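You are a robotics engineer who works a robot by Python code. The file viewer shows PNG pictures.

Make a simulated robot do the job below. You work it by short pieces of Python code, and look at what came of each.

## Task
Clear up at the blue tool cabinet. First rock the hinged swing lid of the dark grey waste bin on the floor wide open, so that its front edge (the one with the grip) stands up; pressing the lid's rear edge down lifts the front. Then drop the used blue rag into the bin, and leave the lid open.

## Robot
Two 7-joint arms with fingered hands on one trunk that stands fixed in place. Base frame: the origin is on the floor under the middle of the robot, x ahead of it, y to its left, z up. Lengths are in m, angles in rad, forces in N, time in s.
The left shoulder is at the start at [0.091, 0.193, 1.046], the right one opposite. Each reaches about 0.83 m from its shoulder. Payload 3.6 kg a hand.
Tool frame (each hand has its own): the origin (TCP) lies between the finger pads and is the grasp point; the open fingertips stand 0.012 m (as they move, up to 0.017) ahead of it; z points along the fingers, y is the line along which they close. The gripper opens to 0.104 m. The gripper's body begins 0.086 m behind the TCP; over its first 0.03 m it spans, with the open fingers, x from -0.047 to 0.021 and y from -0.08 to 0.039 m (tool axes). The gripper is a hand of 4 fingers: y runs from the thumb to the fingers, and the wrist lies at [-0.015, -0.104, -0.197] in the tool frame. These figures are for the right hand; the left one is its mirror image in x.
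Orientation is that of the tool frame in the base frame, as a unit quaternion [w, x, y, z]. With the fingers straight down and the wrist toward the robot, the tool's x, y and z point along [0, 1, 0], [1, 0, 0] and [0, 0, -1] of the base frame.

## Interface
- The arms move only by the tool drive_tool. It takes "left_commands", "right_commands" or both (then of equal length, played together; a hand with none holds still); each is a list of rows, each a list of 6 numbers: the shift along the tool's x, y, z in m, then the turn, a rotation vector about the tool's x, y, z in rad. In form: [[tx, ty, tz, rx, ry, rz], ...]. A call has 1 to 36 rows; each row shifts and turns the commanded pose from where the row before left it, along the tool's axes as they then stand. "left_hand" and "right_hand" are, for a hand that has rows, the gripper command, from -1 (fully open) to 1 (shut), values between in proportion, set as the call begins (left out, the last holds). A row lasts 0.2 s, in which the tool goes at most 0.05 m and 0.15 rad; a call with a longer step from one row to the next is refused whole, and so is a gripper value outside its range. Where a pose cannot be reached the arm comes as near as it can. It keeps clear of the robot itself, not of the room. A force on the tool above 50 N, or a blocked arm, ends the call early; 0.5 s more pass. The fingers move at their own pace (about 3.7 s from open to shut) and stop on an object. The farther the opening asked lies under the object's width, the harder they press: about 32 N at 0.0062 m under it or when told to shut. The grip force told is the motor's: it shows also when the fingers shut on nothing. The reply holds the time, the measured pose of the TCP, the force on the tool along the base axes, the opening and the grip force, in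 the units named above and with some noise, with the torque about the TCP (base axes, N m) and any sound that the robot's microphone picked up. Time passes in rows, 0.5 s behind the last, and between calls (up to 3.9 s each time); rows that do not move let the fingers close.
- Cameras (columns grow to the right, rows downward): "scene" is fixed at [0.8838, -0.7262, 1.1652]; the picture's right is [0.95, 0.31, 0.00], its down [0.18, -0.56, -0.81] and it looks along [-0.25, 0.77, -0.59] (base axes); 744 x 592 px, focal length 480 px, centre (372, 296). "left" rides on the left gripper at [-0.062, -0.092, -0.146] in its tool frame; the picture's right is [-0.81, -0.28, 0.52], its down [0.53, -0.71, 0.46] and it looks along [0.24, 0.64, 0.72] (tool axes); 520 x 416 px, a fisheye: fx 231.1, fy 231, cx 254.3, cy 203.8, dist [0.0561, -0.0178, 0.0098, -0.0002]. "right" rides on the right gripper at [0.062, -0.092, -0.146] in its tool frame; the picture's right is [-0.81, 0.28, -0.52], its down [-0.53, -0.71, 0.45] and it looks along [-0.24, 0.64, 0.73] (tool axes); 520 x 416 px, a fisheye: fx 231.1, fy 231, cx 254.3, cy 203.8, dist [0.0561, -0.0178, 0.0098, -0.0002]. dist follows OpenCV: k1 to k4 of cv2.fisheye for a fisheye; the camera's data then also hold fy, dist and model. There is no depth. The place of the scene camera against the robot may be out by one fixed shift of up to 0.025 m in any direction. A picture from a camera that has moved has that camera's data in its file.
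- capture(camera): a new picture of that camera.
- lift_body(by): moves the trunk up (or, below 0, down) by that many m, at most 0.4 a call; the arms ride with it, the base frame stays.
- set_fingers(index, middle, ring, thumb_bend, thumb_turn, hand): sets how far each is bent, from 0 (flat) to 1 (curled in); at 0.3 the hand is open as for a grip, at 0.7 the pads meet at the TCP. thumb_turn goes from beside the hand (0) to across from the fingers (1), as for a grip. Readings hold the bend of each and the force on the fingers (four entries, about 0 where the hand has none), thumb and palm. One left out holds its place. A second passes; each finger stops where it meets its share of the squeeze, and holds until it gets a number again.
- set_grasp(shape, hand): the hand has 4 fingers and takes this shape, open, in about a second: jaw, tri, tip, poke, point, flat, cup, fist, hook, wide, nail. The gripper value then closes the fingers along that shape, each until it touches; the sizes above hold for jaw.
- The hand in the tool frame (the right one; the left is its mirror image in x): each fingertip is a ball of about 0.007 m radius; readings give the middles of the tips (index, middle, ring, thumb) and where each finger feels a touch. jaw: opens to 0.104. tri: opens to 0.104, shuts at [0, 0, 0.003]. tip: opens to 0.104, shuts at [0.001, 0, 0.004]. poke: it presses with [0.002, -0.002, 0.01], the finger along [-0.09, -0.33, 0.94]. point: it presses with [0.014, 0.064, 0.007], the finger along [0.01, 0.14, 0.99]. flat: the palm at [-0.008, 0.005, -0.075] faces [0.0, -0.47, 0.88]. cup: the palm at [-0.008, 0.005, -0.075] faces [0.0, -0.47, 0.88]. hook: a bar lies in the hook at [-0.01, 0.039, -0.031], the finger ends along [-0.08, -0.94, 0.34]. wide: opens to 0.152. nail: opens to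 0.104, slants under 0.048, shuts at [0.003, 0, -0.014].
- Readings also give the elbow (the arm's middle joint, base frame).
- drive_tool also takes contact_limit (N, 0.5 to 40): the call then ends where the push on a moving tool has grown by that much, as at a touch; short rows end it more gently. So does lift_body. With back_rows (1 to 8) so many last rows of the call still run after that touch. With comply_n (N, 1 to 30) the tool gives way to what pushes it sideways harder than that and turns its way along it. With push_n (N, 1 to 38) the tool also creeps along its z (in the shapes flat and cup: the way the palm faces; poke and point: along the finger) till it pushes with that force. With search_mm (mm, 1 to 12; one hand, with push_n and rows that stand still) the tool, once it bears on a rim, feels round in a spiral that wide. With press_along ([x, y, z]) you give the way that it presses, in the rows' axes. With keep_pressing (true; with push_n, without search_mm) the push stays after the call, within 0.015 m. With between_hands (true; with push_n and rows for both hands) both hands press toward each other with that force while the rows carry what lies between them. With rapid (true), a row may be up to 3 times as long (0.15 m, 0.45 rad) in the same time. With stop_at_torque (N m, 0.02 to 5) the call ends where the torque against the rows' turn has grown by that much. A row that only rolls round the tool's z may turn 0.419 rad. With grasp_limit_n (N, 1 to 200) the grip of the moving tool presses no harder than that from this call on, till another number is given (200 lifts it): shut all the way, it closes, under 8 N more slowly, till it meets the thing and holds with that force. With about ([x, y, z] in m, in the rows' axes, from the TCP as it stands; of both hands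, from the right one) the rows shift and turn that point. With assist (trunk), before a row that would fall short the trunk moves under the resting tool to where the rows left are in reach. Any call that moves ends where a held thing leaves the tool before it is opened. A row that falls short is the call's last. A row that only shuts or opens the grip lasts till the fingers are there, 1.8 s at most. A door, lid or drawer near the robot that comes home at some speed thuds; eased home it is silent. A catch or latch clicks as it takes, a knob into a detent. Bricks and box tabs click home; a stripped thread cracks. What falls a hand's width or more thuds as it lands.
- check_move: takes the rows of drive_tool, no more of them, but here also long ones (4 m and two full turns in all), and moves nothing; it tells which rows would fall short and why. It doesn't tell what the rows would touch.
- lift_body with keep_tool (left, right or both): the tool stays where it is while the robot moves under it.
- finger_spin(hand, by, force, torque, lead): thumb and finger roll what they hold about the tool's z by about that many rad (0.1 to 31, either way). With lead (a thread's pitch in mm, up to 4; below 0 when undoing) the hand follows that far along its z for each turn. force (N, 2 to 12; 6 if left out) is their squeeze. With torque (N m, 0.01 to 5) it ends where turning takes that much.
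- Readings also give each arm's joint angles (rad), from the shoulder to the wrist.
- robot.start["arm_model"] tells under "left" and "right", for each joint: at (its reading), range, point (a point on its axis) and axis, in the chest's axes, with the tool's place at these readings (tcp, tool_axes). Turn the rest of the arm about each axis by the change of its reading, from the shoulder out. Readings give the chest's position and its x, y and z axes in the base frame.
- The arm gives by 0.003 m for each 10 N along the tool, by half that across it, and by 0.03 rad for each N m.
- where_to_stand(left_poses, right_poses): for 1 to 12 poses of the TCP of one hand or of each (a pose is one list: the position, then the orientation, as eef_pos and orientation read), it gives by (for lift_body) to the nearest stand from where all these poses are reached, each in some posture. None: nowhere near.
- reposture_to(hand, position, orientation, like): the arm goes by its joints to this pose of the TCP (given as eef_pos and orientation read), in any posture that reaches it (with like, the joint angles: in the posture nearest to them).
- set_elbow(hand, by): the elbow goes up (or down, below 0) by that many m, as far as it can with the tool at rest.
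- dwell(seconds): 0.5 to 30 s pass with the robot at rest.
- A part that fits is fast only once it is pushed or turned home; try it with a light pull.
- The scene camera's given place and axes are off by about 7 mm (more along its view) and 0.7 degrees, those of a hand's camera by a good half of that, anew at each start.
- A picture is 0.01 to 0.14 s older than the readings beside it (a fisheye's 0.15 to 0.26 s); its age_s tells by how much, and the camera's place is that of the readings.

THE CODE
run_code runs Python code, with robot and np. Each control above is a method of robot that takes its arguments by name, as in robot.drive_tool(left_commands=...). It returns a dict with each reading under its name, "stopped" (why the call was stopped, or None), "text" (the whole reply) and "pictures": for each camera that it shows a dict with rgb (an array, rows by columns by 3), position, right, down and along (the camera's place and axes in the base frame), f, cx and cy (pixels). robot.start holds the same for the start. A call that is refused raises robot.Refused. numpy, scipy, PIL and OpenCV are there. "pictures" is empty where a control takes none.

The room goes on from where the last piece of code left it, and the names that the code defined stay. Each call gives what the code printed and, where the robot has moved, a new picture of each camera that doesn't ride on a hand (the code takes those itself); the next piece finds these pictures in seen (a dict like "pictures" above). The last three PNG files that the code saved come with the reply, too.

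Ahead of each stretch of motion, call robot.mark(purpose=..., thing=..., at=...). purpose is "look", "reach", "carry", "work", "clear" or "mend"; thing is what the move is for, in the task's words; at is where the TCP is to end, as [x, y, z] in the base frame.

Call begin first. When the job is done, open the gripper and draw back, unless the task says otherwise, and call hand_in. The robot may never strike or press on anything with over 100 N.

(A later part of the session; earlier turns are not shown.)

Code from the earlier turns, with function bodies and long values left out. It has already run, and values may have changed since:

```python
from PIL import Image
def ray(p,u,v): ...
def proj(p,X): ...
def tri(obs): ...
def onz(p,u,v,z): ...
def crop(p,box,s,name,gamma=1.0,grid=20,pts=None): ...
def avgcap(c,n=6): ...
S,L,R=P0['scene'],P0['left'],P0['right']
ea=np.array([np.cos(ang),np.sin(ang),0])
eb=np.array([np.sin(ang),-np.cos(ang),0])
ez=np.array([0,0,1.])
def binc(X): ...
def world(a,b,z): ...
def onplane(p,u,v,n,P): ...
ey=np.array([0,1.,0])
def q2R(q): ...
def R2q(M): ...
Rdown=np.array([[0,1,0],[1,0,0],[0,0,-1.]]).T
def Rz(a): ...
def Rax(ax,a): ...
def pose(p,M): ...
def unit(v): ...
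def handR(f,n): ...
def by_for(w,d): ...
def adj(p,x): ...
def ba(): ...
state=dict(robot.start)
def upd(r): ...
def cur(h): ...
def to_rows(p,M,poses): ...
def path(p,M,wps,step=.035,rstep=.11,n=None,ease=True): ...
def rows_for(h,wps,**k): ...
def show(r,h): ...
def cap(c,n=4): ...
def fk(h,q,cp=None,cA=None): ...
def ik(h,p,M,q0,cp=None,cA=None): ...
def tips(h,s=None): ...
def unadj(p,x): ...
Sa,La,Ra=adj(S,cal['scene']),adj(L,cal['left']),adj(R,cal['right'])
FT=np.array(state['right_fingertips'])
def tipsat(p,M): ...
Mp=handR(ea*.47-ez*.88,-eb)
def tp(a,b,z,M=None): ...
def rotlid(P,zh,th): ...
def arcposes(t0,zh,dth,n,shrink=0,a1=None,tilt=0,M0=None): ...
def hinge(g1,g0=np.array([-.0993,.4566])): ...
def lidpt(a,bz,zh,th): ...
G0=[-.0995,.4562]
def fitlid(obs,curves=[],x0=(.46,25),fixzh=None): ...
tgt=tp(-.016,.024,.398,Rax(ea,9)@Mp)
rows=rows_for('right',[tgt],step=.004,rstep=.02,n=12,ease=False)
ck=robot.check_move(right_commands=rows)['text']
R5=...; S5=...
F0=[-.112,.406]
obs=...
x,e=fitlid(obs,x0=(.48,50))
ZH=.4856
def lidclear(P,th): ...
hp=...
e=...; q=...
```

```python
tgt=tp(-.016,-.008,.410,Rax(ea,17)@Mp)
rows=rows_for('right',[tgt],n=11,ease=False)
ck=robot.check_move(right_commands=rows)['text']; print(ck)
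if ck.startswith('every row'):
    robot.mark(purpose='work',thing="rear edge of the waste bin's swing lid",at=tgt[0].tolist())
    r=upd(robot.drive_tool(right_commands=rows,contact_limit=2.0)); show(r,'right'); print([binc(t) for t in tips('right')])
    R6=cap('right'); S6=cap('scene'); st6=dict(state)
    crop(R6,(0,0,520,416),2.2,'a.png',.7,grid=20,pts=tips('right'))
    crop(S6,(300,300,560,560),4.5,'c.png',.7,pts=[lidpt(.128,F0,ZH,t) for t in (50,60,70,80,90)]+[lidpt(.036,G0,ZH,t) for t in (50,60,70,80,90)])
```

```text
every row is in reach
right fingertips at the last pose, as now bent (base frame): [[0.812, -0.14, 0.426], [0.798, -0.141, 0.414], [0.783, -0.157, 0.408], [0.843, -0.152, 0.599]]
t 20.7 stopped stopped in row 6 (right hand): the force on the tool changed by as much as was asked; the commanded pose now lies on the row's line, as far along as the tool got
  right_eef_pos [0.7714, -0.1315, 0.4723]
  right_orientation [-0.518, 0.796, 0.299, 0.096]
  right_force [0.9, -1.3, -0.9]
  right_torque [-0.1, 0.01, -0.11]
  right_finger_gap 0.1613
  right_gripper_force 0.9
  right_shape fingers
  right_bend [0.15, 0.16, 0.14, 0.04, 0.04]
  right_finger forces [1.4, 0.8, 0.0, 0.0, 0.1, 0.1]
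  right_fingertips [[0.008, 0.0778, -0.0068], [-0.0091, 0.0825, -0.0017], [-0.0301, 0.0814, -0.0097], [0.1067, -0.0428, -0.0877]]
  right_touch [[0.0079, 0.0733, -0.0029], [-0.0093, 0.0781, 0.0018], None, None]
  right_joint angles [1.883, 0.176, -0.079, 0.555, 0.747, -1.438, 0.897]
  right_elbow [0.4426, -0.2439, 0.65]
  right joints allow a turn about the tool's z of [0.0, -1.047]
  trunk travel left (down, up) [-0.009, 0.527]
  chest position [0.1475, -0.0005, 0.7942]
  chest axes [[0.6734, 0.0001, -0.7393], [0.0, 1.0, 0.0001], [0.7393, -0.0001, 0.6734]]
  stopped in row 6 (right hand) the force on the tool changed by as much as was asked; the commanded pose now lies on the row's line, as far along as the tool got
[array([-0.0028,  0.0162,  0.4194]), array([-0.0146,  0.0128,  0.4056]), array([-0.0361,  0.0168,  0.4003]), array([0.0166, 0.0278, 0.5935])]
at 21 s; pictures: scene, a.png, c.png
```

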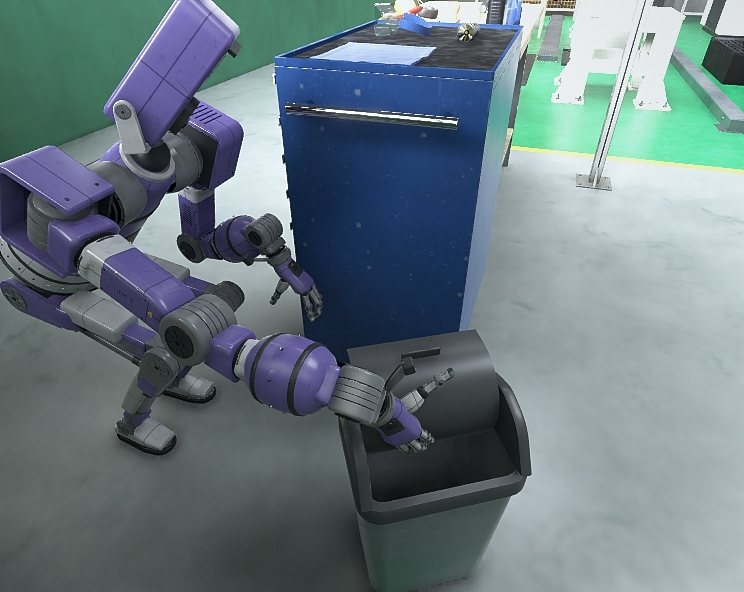

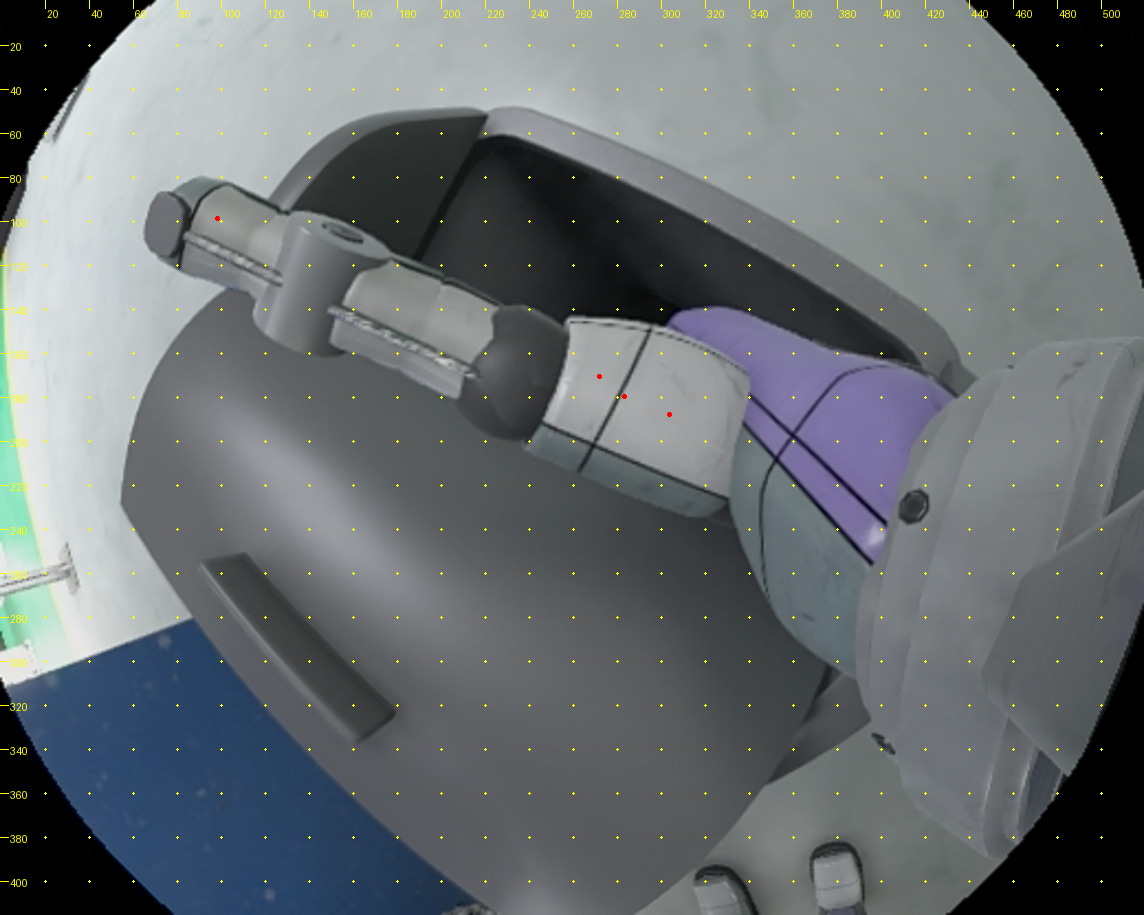

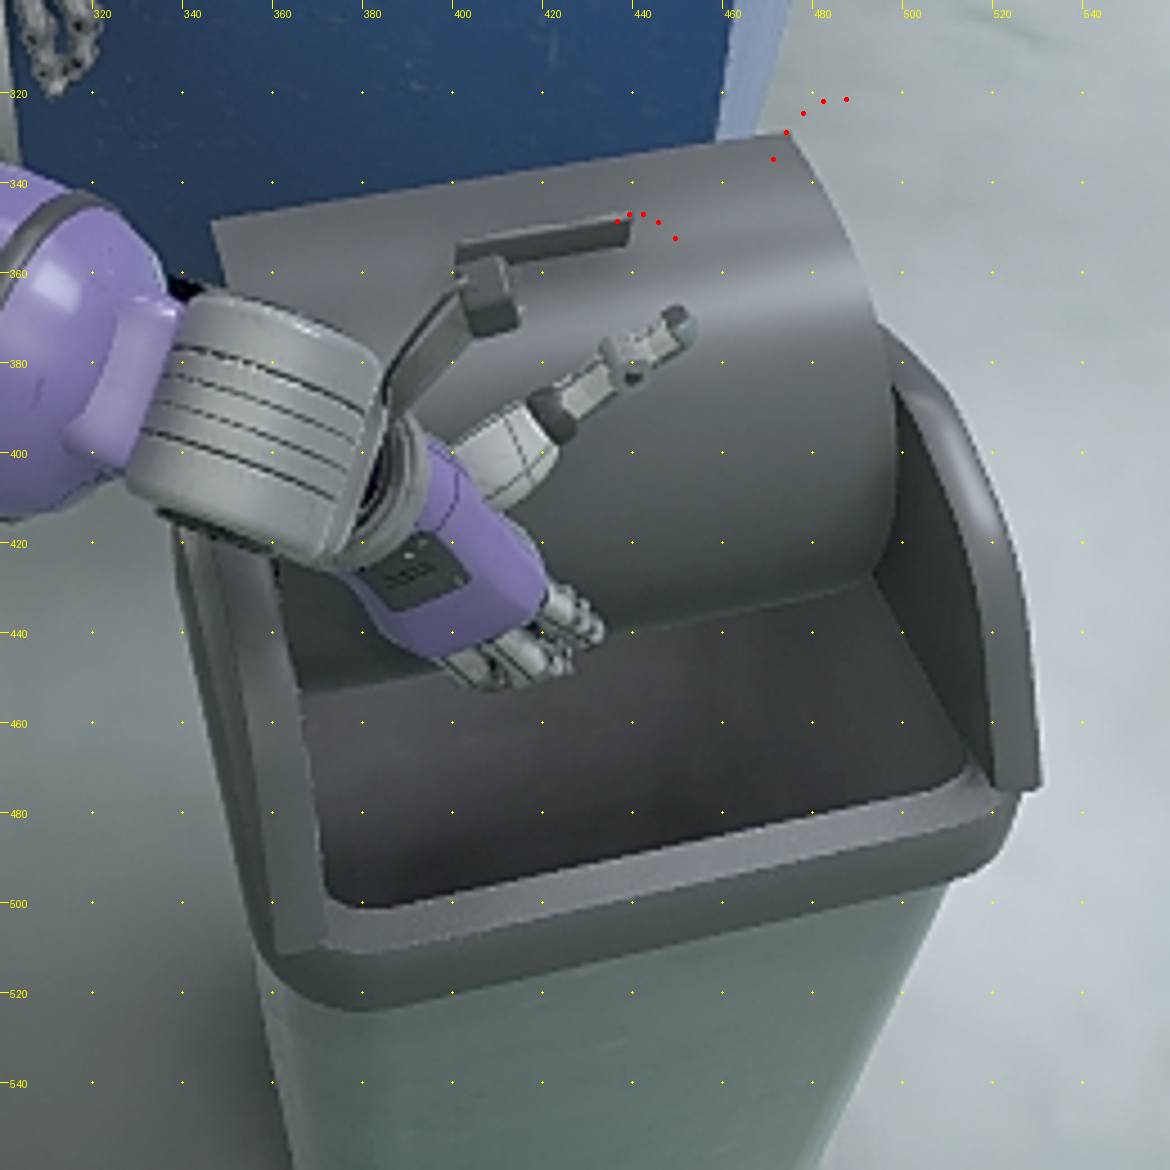

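```python
ytop=.26
print([onplane(Sa,u,v,ey,[0,ytop,0]) for u,v in [(274.5,57),(493.5,71.5),(275,66),(493,81)]])
for z in [.95,.955]: print(z,[onz(Sa,u,v,z) for u,v in [(309,57.5),(348,41.5),(436,46.5),(408,65)]])
def boxd(P,lo,hi): P=np.array(P); return np.linalg.norm(np.maximum(0,np.maximum(np.array(lo)-P,P-np.array(hi))))
def cabd(P): return min(boxd(P,[.354,.259,.1],[.81,.95,.972]),boxd(P,[.335,.28,.1],[.36,.93,.93]),boxd(P,[.39,.195,.865],[.77,.26,.9]))
def armclear(h,q,cp=None,cA=None):
    p,M,J=fk(h,q,cp,cA); sh,el,wr=J[1],J[3],J[5]
    sg=-1 if h=='left' else 1
    sph={'upper':[(sh+(el-sh)*f,.06) for f in (.3,.6,.8)],'elbow':[(el,.06)],'fore':[(el+(wr-el)*f,rr) for f,rr in ((.25,.05),(.5,.072),(.65,.072),(.8,.05))],'wrist':[(wr,.055)],
         'hand':[(p+M@[sg*-.015,y,z],rr) for y,z,rr in ((-.055,-.135,.04),(0,-.09,.038),(.045,-.04,.03),(.06,0,.02),(-.06,0,.012))]}
    return {k:round(float(min(cabd(c)-rr for c,rr in v)),3) for k,v in sph.items()}
def simarm(h,q,poses,cp=None,cA=None,every=3):
    for i,(p,M) in enumerate(poses):
        q,e=ik(h,p,M,q,cp,cA)
        if i%every==0 or i==len(poses)-1: print(i,np.round(p,3),np.round(q,2),round(e,3),np.round(fk(h,q,cp,cA)[2][3],2),armclear(h,q,cp,cA))
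    return q
def LM(yaw,tilt): return Rz(yaw)@Rax([0,1,0],-tilt)@Rdown
ql=np.array(state['left_joint angles'])
wl=(np.array([.48,.07,.56]),LM(-5,15))
ql=simarm('left',ql,path(*cur('left'),[wl]))
for up,cpx,pit in [(.4,.04,25),(.48,.02,17)]:
    print('up',up)
    cp3=np.array([cpx,0,.794+up]); cA3=Rax([0,1,0],pit)
    w0=(wl[0]+[0,0,up],wl[1])
    simarm('left',ql,[w0]+path(*w0,[(np.array([.49,.2,1.07]),LM(10,15)),(np.array([.5,.42,1.06]),LM(30,5)),(np.array([.51,.47,.965]),LM(30,0))]),cp3,cA3)
```

```text
[array([0.3554, 0.26  , 0.9693]), array([0.8084, 0.26  , 0.9696]), array([0.3543, 0.26  , 0.9519]), array([0.8099, 0.26  , 0.9532])]
0.95 [array([0.3782, 0.3799, 0.95  ]), array([0.3829, 0.6204, 0.95  ]), array([0.6232, 0.6187, 0.95  ]), array([0.616 , 0.3699, 0.95  ])]
0.955 [array([0.3907, 0.3534, 0.955 ]), array([0.3953, 0.5882, 0.955 ]), array([0.6298, 0.5866, 0.955 ]), array([0.6228, 0.3437, 0.955 ])]
0 [0.389 0.155 0.392] [ 0.44  0.16 -0.17  2.51 -0.02 -1.65  0.22] 0.004 [0.07 0.24 0.48] {'upper': 0.155, 'elbow': 0.209, 'fore': 0.06, 'wrist': 0.038, 'hand': 0.049}
3 [0.425 0.121 0.459] [ 0.66  0.06 -0.31  2.51 -0.16 -1.74  0.21] 0.029 [0.13 0.2  0.47] {'upper': 0.141, 'elbow': 0.154, 'fore': 0.057, 'wrist': 0.073, 'hand': 0.09}
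6 [0.466 0.083 0.534] [ 0.89 -0.07 -0.47  2.51 -0.34 -1.83  0.17] 0.036 [0.21 0.16 0.47] {'upper': 0.12, 'elbow': 0.118, 'fore': 0.081, 'wrist': 0.118, 'hand': 0.135}
8 [0.48 0.07 0.56] [ 0.96 -0.12 -0.5   2.51 -0.4  -1.84  0.14] 0.033 [0.23 0.14 0.48] {'upper': 0.118, 'elbow': 0.115, 'fore': 0.091, 'wrist': 0.13, 'hand': 0.148}
up 0.4
0 [0.48 0.07 0.96] [ 0.71 -0.06 -0.34  2.32 -0.18 -1.7   0.16] 0.0 [0.17 0.16 0.89] {'upper': 0.16, 'elbow': 0.143, 'fore': 0.097, 'wrist': 0.167, 'hand': 0.102}
3 [0.484 0.118 1.022] [ 0.9  -0.06 -0.22  2.37 -0.17 -1.94  0.13] 0.0 [0.22 0.17 0.92] {'upper': 0.126, 'elbow': 0.099, 'fore': 0.084, 'wrist': 0.195, 'hand': 0.112}
6 [0.49  0.197 1.07 ] [ 1.09 -0.29  0.12  2.36 -0.42 -2.01 -0.28] 0.0 [0.26 0.11 0.96] {'upper': 0.132, 'elbow': 0.107, 'fore': 0.106, 'wrist': 0.217, 'hand': 0.088}
9 [0.494 0.3   1.068] [ 1.24 -0.21  0.43  2.24 -0.44 -2.01 -0.43] 0.0 [0.3  0.14 0.99] {'upper': 0.101, 'elbow': 0.073, 'fore': 0.076, 'wrist': 0.216, 'hand': 0.073}
12 [0.498 0.402 1.062] [ 1.33 -0.01  0.59  2.03 -0.42 -1.97 -0.43] 0.0 [0.32 0.2  1.01] {'upper': 0.068, 'elbow': 0.016, 'fore': 0.051, 'wrist': 0.22, 'hand': 0.072}
15 [0.506 0.458 1.006] [ 1.29  0.06  0.72  1.83 -0.36 -1.83 -0.44] 0.0 [0.31 0.23 1.  ] {'upper': 0.062, 'elbow': 0.001, 'fore': 0.031, 'wrist': 0.173, 'hand': 0.016}
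17 [0.51  0.47  0.965] [ 1.24  0.07  0.76  1.76 -0.33 -1.74 -0.43] 0.0 [0.3  0.23 0.99] {'upper': 0.063, 'elbow': 0.005, 'fore': 0.015, 'wrist': 0.135, 'hand': -0.02}
up 0.48
0 [0.48 0.07 1.04] [ 0.61 -0.05 -0.33  2.25 -0.15 -1.67  0.18] 0.0 [0.16 0.17 0.98] {'upper': 0.183, 'elbow': 0.153, 'fore': 0.133, 'wrist': 0.228, 'hand': 0.151}
3 [0.485 0.135 1.061] [ 0.65  0.   -0.19  2.29 -0.13 -1.75  0.17] 0.0 [0.17 0.19 0.99] {'upper': 0.169, 'elbow': 0.133, 'fore': 0.119, 'wrist': 0.223, 'hand': 0.121}
6 [0.492 0.233 1.07 ] [ 0.7   0.1   0.03  2.27 -0.07 -1.8   0.15] 0.0 [0.19 0.22 0.99] {'upper': 0.155, 'elbow': 0.11, 'fore': 0.101, 'wrist': 0.214, 'hand': 0.075}
9 [0.496 0.342 1.067] [ 0.76  0.23  0.26  2.12  0.03 -1.82  0.1 ] 0.0 [0.2  0.27 1.01] {'upper': 0.147, 'elbow': 0.098, 'fore': 0.099, 'wrist': 0.218, 'hand': 0.073}
12 [0.501 0.425 1.059] [ 0.83  0.33  0.37  1.9   0.03 -1.79  0.09] 0.0 [0.21 0.3  1.03] {'upper': 0.147, 'elbow': 0.095, 'fore': 0.1, 'wrist': 0.22, 'hand': 0.07}
15 [0.509 0.466 0.978] [ 0.76  0.35  0.44  1.66  0.08 -1.57  0.04] 0.0 [0.19 0.31 1.02] {'upper': 0.156, 'elbow': 0.109, 'fore': 0.065, 'wrist': 0.148, 'hand': -0.013}
16 [0.51  0.47  0.965] [ 0.75  0.35  0.44  1.63  0.09 -1.54  0.03] 0.0 [0.19 0.31 1.02] {'upper': 0.157, 'elbow': 0.111, 'fore': 0.058, 'wrist': 0.135, 'hand': -0.02}
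at 21 s; pictures: none, as the robot has not moved
```

```python
wps=[tp(-.02,.045,.45,Rax(ea,8)@Mp),tp(-.045,.065,.52,Rax(ea,3)@Mp),tp(-.10,.075,.575,handR(ea*.62-ez*.78,-eb-.2*ea))]
rows=rows_for('right',wps,step=.025,rstep=.08)
for p,M in path(*cur('right'),wps,step=.025,rstep=.08): print(binc(p+M@[-.047,.025,-.08]),binc(p+M@FT[2]))
ck=robot.check_move(right_commands=rows)['text']; print(ck)
if ck.startswith('every row'):
    robot.mark(purpose='clear',thing="swing lid of the waste bin",at=wps[-1][0].tolist())
    r=upd(robot.drive_tool(right_commands=rows)); show(r,'right')
    R7=cap('right'); S7=cap('scene'); st7=dict(state)
    crop(R7,(0,0,520,416),2.2,'a.png',.7,grid=20)
    crop(S7,(300,300,560,560),4.5,'c.png',.7,pts=[lidpt(.128,F0,ZH,t) for t in (50,60,70)]+[lidpt(.036,G0,ZH,t) for t in (50,60,70)])
```

```text
[-0.093   0.0481  0.4744] [-0.0359  0.0226  0.4074]
[-0.0934  0.0573  0.4895] [-0.0363  0.0332  0.4219]
[-0.0961  0.0677  0.5114] [-0.0391  0.0459  0.443 ]
[-0.1016  0.0745  0.5347] [-0.0446  0.0546  0.4657]
[-0.1091  0.0786  0.5592] [-0.0521  0.0606  0.4897]
[-0.1184  0.082   0.5811] [-0.0614  0.066   0.5111]
[-0.1288  0.0871  0.5966] [-0.0699  0.0721  0.528 ]
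[-0.1436  0.091   0.6098] [-0.0818  0.0764  0.5436]
[-0.1625  0.0935  0.6209] [-0.098   0.0792  0.5574]
[-0.1777  0.0947  0.6272] [-0.1114  0.0805  0.5655]
[-0.1858  0.0952  0.6297] [-0.1185  0.081   0.5691]
every row is in reach
right fingertips at the last pose, as now bent (base frame): [[0.782, -0.253, 0.591], [0.775, -0.26, 0.574], [0.758, -0.272, 0.567], [0.744, -0.224, 0.762]]
t 23.6 stopped None
  right_eef_pos [0.7077, -0.2234, 0.6202]
  right_orientation [-0.411, 0.789, 0.425, 0.17]
  right_force [0.1, -0.2, 0.2]
  right_torque [0.01, 0.0, 0.04]
  right_finger_gap 0.1601
  right_gripper_force 0.0
  right_shape fingers
  right_bend [0.18, 0.15, 0.14, 0.04, 0.04]
  right_finger forces [0.1, 0.0, 0.1, 0.0, 0.1, 0.1]
  right_fingertips [[0.0085, 0.074, -0.005], [-0.0114, 0.084, -0.0031], [-0.0301, 0.0814, -0.0097], [0.1067, -0.0428, -0.0877]]
  right_joint angles [1.695, 0.4, 0.04, 1.401, 0.846, -1.82, 0.944]
  right_elbow [0.3974, -0.3156, 0.6143]
  right joints allow a turn about the tool's z of [1.222, -1.745]
  trunk travel left (down, up) [-0.009, 0.527]
  chest position [0.1475, -0.0004, 0.7942]
  chest axes [[0.6735, 0.0, -0.7392], [0.0, 1.0, 0.0], [0.7392, 0.0, 0.6735]]
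at 24 s; pictures: scene, a.png, c.png
```

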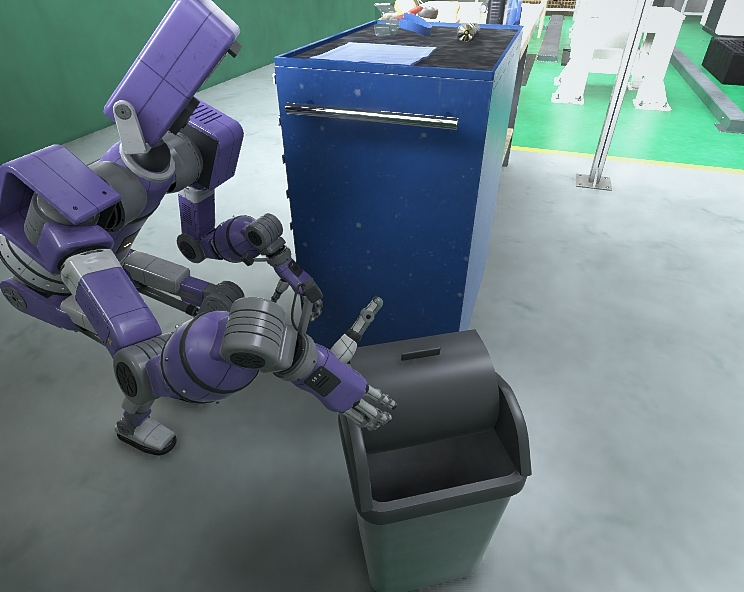

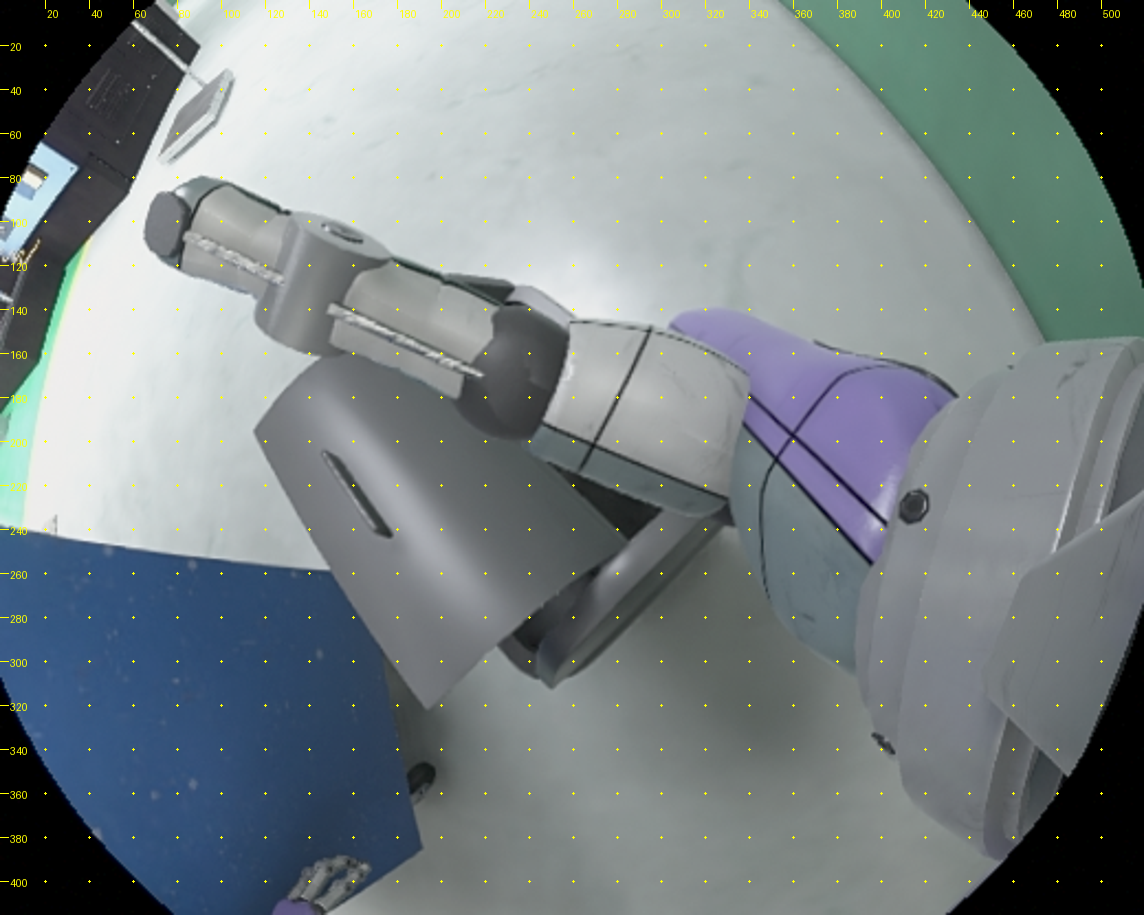

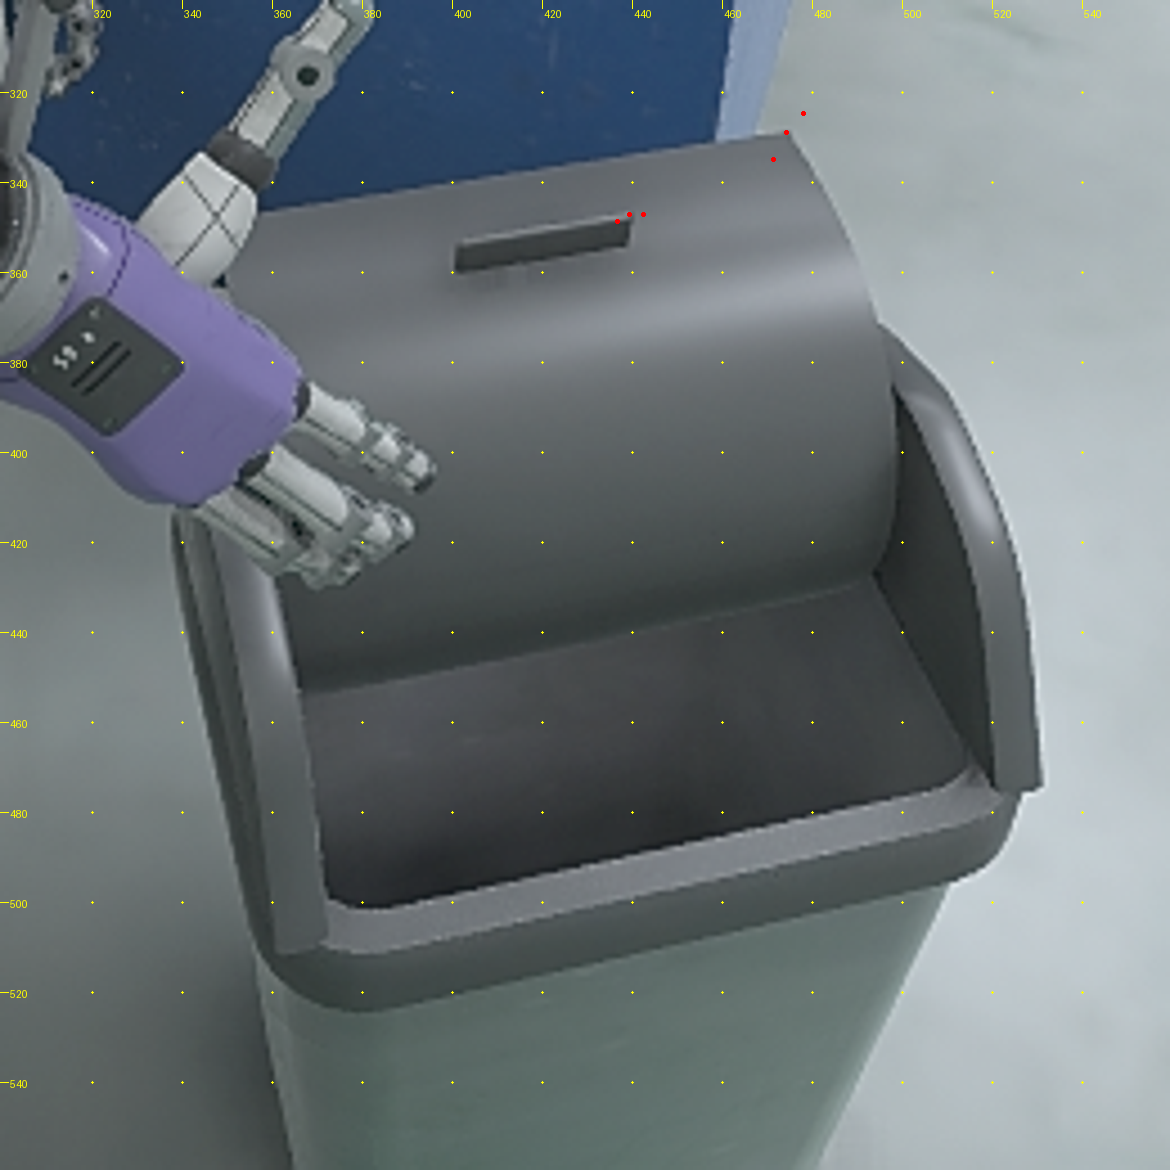

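```python
wl=(np.array([.535,.06,.565]),LM(-8,15)); wr=(np.array([.535,-.32,.55]),LM(0,15))
rl=rows_for('left',[wl],n=10); rr=rows_for('right',[wr],n=10)
simarm('left',np.array(state['left_joint angles']),path(*cur('left'),[wl]))
ck=robot.check_move(left_commands=rl,right_commands=rr)['text']; print(ck)
if ck.startswith('every row'):
    robot.mark(purpose='reach',thing="used blue rag",at=[.535,.06,1.055])
    r=upd(robot.drive_tool(left_commands=rl,right_commands=rr,right_hand=-1)); print(r['text'])
    print(armclear('left',state['left_joint angles']))
    R8=cap('right'); L8=cap('left')
    crop(R8,(0,0,520,416),2,'a.png',.7,grid=40);crop(L8,(0,0,520,416),2,'b.png',.7,grid=40)
```

```text
0 [0.391 0.155 0.392] [ 0.44  0.16 -0.16  2.51 -0.02 -1.65  0.22] 0.002 [0.07 0.24 0.48] {'upper': 0.155, 'elbow': 0.208, 'fore': 0.059, 'wrist': 0.037, 'hand': 0.048}
3 [0.441 0.122 0.452] [ 0.68  0.08 -0.27  2.51 -0.1  -1.75  0.2 ] 0.013 [0.14 0.21 0.47] {'upper': 0.138, 'elbow': 0.147, 'fore': 0.047, 'wrist': 0.064, 'hand': 0.081}
6 [0.497 0.085 0.519] [ 0.9   0.   -0.37  2.51 -0.17 -1.81  0.17] 0.006 [0.21 0.18 0.47] {'upper': 0.105, 'elbow': 0.098, 'fore': 0.056, 'wrist': 0.092, 'hand': 0.113}
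9 [0.535 0.06  0.565] [ 1.05 -0.05 -0.41  2.48 -0.19 -1.81  0.16] 0.0 [0.25 0.17 0.48] {'upper': 0.088, 'elbow': 0.077, 'fore': 0.061, 'wrist': 0.108, 'hand': 0.132}
left hand would fall short: row 1, 2, 3, 4 (row 1: joint 4 at its end (1 is at the shoulder); short by 0.007 m and 0.017 rad; another posture of the arm reaches the last pose; with assist the robot looks for a place from which the rows are in reach)
left fingertips at the last pose, as now bent (base frame): [[0.59, 0.045, 0.576], [0.594, 0.061, 0.576], [0.596, 0.078, 0.58], [0.479, 0.066, 0.547]]
right fingertips at the last pose, as now bent (base frame): [[0.607, -0.313, 0.575], [0.617, -0.332, 0.575], [0.612, -0.351, 0.581], [0.472, -0.214, 0.625]]
at 24 s; pictures: scene
```

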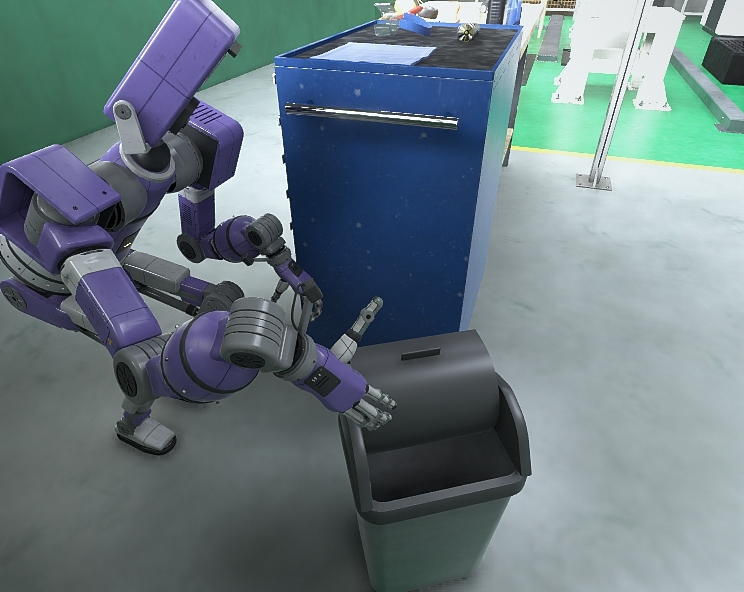

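```python
wl=(np.array([.545,.06,.565]),LM(-8,15)); wm=(np.array([.47,.11,.45]),LM(-4,0))
rl=rows_for('left',[wm,wl],n=10); rr=rows_for('right',[wr],n=10)
simarm('left',np.array(state['left_joint angles']),path(*cur('left'),[wm,wl]),every=2)
ck=robot.check_move(left_commands=rl,right_commands=rr)['text']; print(ck)
if ck.startswith('every row'):
    robot.mark(purpose='reach',thing="used blue rag",at=[.545,.06,1.055])
    r=upd(robot.drive_tool(left_commands=rl,right_commands=rr,right_hand=-1)); print(r['text'])
    print(armclear('left',state['left_joint angles']))
    R8=cap('right'); L8=cap('left')
    crop(R8,(0,0,520,416),2,'a.png',.7,grid=40);crop(L8,(0,0,520,416),2,'b.png',.7,grid=40)
```

```text
0 [0.394 0.154 0.389] [ 0.45  0.16 -0.17  2.51 -0.02 -1.65  0.22] 0.0 [0.07 0.24 0.48] {'upper': 0.154, 'elbow': 0.207, 'fore': 0.058, 'wrist': 0.038, 'hand': 0.049}
2 [0.436 0.13  0.418] [ 0.59  0.12 -0.24  2.49 -0.07 -1.69  0.21] 0.0 [0.11 0.22 0.47] {'upper': 0.144, 'elbow': 0.168, 'fore': 0.049, 'wrist': 0.055, 'hand': 0.071}
4 [0.478 0.105 0.459] [ 0.75  0.07 -0.31  2.47 -0.12 -1.72  0.2 ] 0.0 [0.16 0.2  0.47] {'upper': 0.129, 'elbow': 0.128, 'fore': 0.046, 'wrist': 0.076, 'hand': 0.095}
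6 [0.514 0.082 0.507] [ 0.9   0.01 -0.36  2.46 -0.15 -1.76  0.18] 0.0 [0.21 0.19 0.47] {'upper': 0.103, 'elbow': 0.096, 'fore': 0.052, 'wrist': 0.093, 'hand': 0.114}
8 [0.54  0.064 0.555] [ 1.04 -0.03 -0.39  2.45 -0.17 -1.79  0.17] 0.0 [0.25 0.17 0.48] {'upper': 0.086, 'elbow': 0.076, 'fore': 0.056, 'wrist': 0.106, 'hand': 0.129}
9 [0.545 0.06  0.565] [ 1.07 -0.04 -0.4   2.45 -0.17 -1.8   0.16] 0.0 [0.26 0.17 0.48] {'upper': 0.083, 'elbow': 0.072, 'fore': 0.058, 'wrist': 0.108, 'hand': 0.132}
every row is in reach
left fingertips at the last pose, as now bent (base frame): [[0.6, 0.044, 0.576], [0.604, 0.061, 0.575], [0.606, 0.078, 0.58], [0.489, 0.066, 0.547]]
right fingertips at the last pose, as now bent (base frame): [[0.607, -0.313, 0.575], [0.617, -0.332, 0.575], [0.612, -0.351, 0.581], [0.472, -0.214, 0.625]]
t: 27.2
left_eef_pos: [0.5408, 0.0625, 0.559]
left_orientation: [0.092, 0.75, 0.651, 0.079]
left_force: [-0.3, -0.1, 0.5]
left_torque: [-0.06, 0.03, 0.0]
left_finger_gap: 0.1038
left_gripper_force: 0.0
left_shape: jaw
left_bend: [0.3, 0.3, 0.3, 0.3, 0.97]
left_finger forces: [0.0, 0.1, 0.0, 0.0, 0.1, 0.0]
left_fingertips: [[-0.0065, 0.0576, 0.0035], [0.0112, 0.0582, 0.0035], [0.0272, 0.0598, -0.0001], [-0.0005, -0.0592, 0.0026]]
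left_joint angles: [1.131, 0.126, -0.485, 2.452, -0.072, -1.826, 0.361]
left_elbow: [0.279, 0.2185, 0.4876]
right_eef_pos: [0.5391, -0.3208, 0.5508]
right_orientation: [0.09, 0.702, 0.7, 0.093]
right_force: [-0.5, 0.2, -0.1]
right_torque: [-0.01, 0.02, 0.02]
right_finger_gap: 0.0986
right_gripper_force: 0.0
right_shape: jaw
right_bend: [0.3, 0.3, 0.3, 0.29, 0.98]
right_finger forces: [0.1, 0.0, 0.1, 0.1, 0.0, 0.0]
right_fingertips: [[0.0054, 0.0585, 0.0026], [-0.0106, 0.059, 0.0043], [-0.0279, 0.0599, 0.0004], [0.0007, -0.0594, 0.002]]
right_joint angles: [0.691, 0.761, 0.337, 2.389, 0.682, -1.354, 0.363]
right_elbow: [0.1585, -0.4159, 0.5585]
left joints allow a turn about the tool's z of: [4.538, -1.047]
right joints allow a turn about the tool's z of: [0.873, -3.84]
the left forearm leant on something, up to 48 N
trunk travel left (down, up): [-0.009, 0.527]
chest position: [0.1474, -0.0004, 0.7943]
chest axes: [[0.6735, 0.0, -0.7392], [0.0, 1.0, 0.0], [0.7392, 0.0, 0.6735]]
hardest press of base, trunk or arm so far: 48 N
stops so far: 1
stopped in row 10 (left hand): the arm was blocked (forearm on something outside); the commanded pose is now the measured one
{'upper': 0.045, 'elbow': 0.025, 'fore': 0.031, 'wrist': 0.107, 'hand': 0.131}
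at 27 s; hardest press of base, trunk or arm so far: 48 N; pictures: scene, a.png, b.png
```

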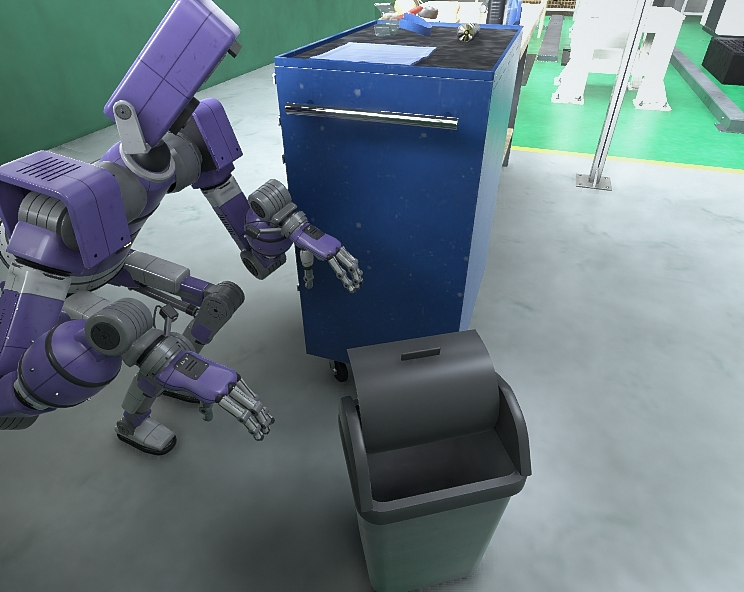

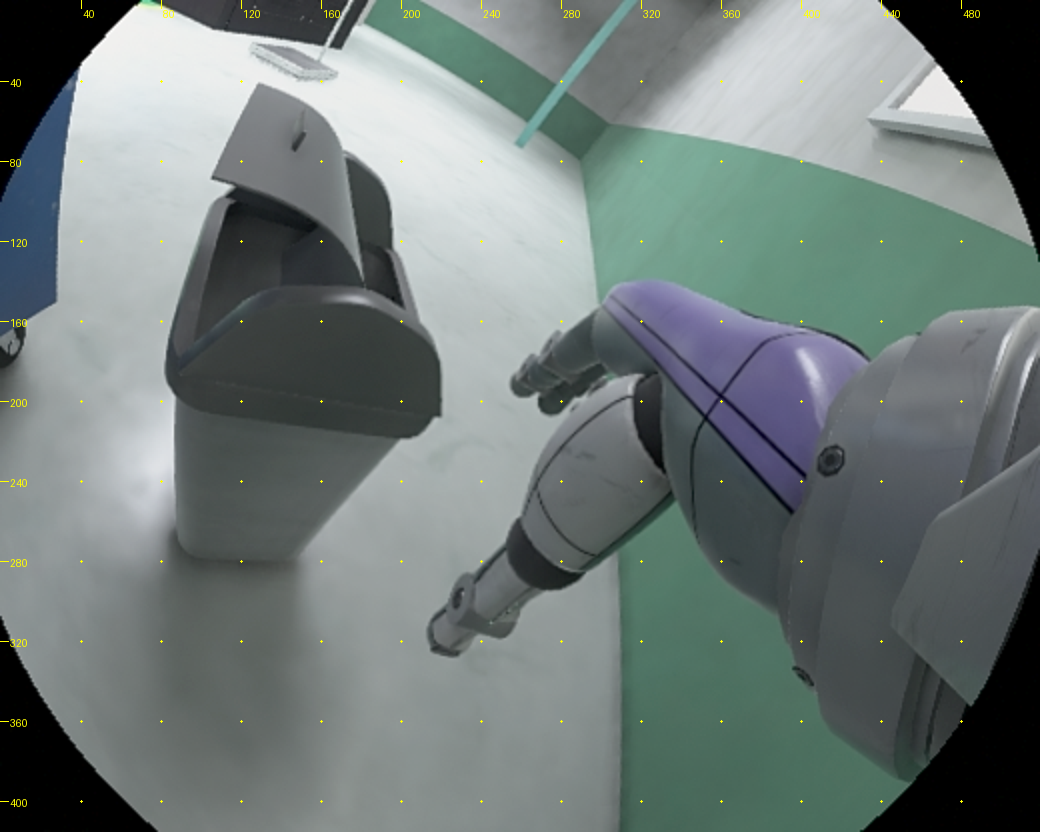

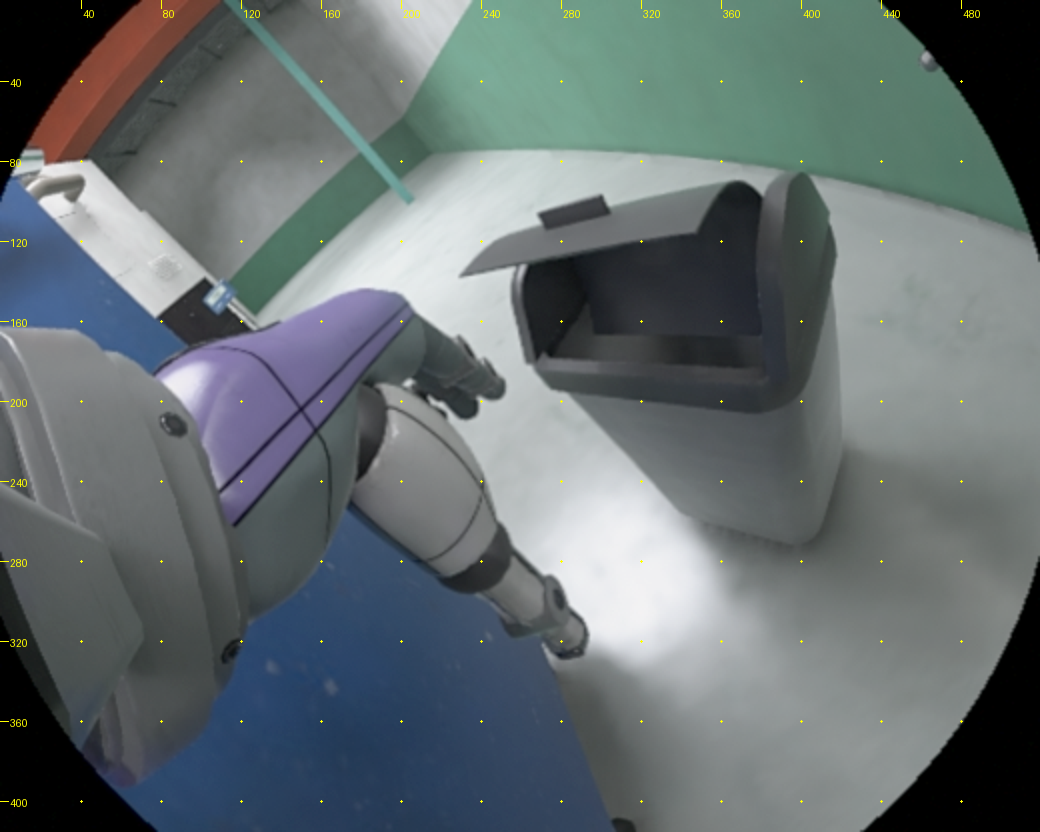

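```python
S8=cap('scene'); st8=dict(state)
p,M,J=fk('left',state['left_joint angles']); print(p,J)
pr_,Mr_,Jr=fk('right',state['right_joint angles'])
for f in np.linspace(-.4,1,8):
    c=J[4]+(J[5]-J[4])*f; print(round(f,2),c,round(cabd(c),3))
crop(S8,(160,100,380,320),5,'a.png',.7,pts=list(J))
crop(S8,(0,160,280,460),4,'b.png',.7,pts=list(Jr))
d=np.abs(S8['rgb'].astype(int)-S['rgb'].astype(int)).max(2); Image.fromarray(np.clip(d*4,0,255).astype(np.uint8)).resize((1116,888)).save('c.png')
q=np.array(st7['right_joint angles'])
for p,M in path(np.array(st7['right_eef_pos']),q2R(st7['right_orientation']),[wr],n=20): q,e=ik('right',p,M,q)
print('right min-norm',q,'actual',state['right_joint angles'])
```

```text
[0.5405 0.0618 0.5586] [[0.1609 0.1242 0.7795]
 [0.1609 0.1922 0.7795]
 [0.1883 0.204  0.6908]
 [0.2772 0.2179 0.4897]
 [0.3318 0.1738 0.5561]
 [0.3952 0.0972 0.7249]
 [0.4375 0.0913 0.6902]]
-0.4 [0.3065 0.2045 0.4886] 0.072
-0.2 [0.3192 0.1891 0.5223] 0.078
-0.0 [0.3318 0.1738 0.5561] 0.088
0.2 [0.3445 0.1585 0.5899] 0.101
0.4 [0.3572 0.1432 0.6236] 0.116
0.6 [0.3698 0.1278 0.6574] 0.131
0.8 [0.3825 0.1125 0.6911] 0.146
1.0 [0.3952 0.0972 0.7249] 0.162
right min-norm [ 0.7121  0.6688  0.3646  2.4033  0.6595 -1.4089  0.2775] actual [0.691, 0.761, 0.337, 2.389, 0.682, -1.354, 0.363]
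at 27 s; hardest press of base, trunk or arm so far: 48 N; pictures: a.png, b.png, c.png
```

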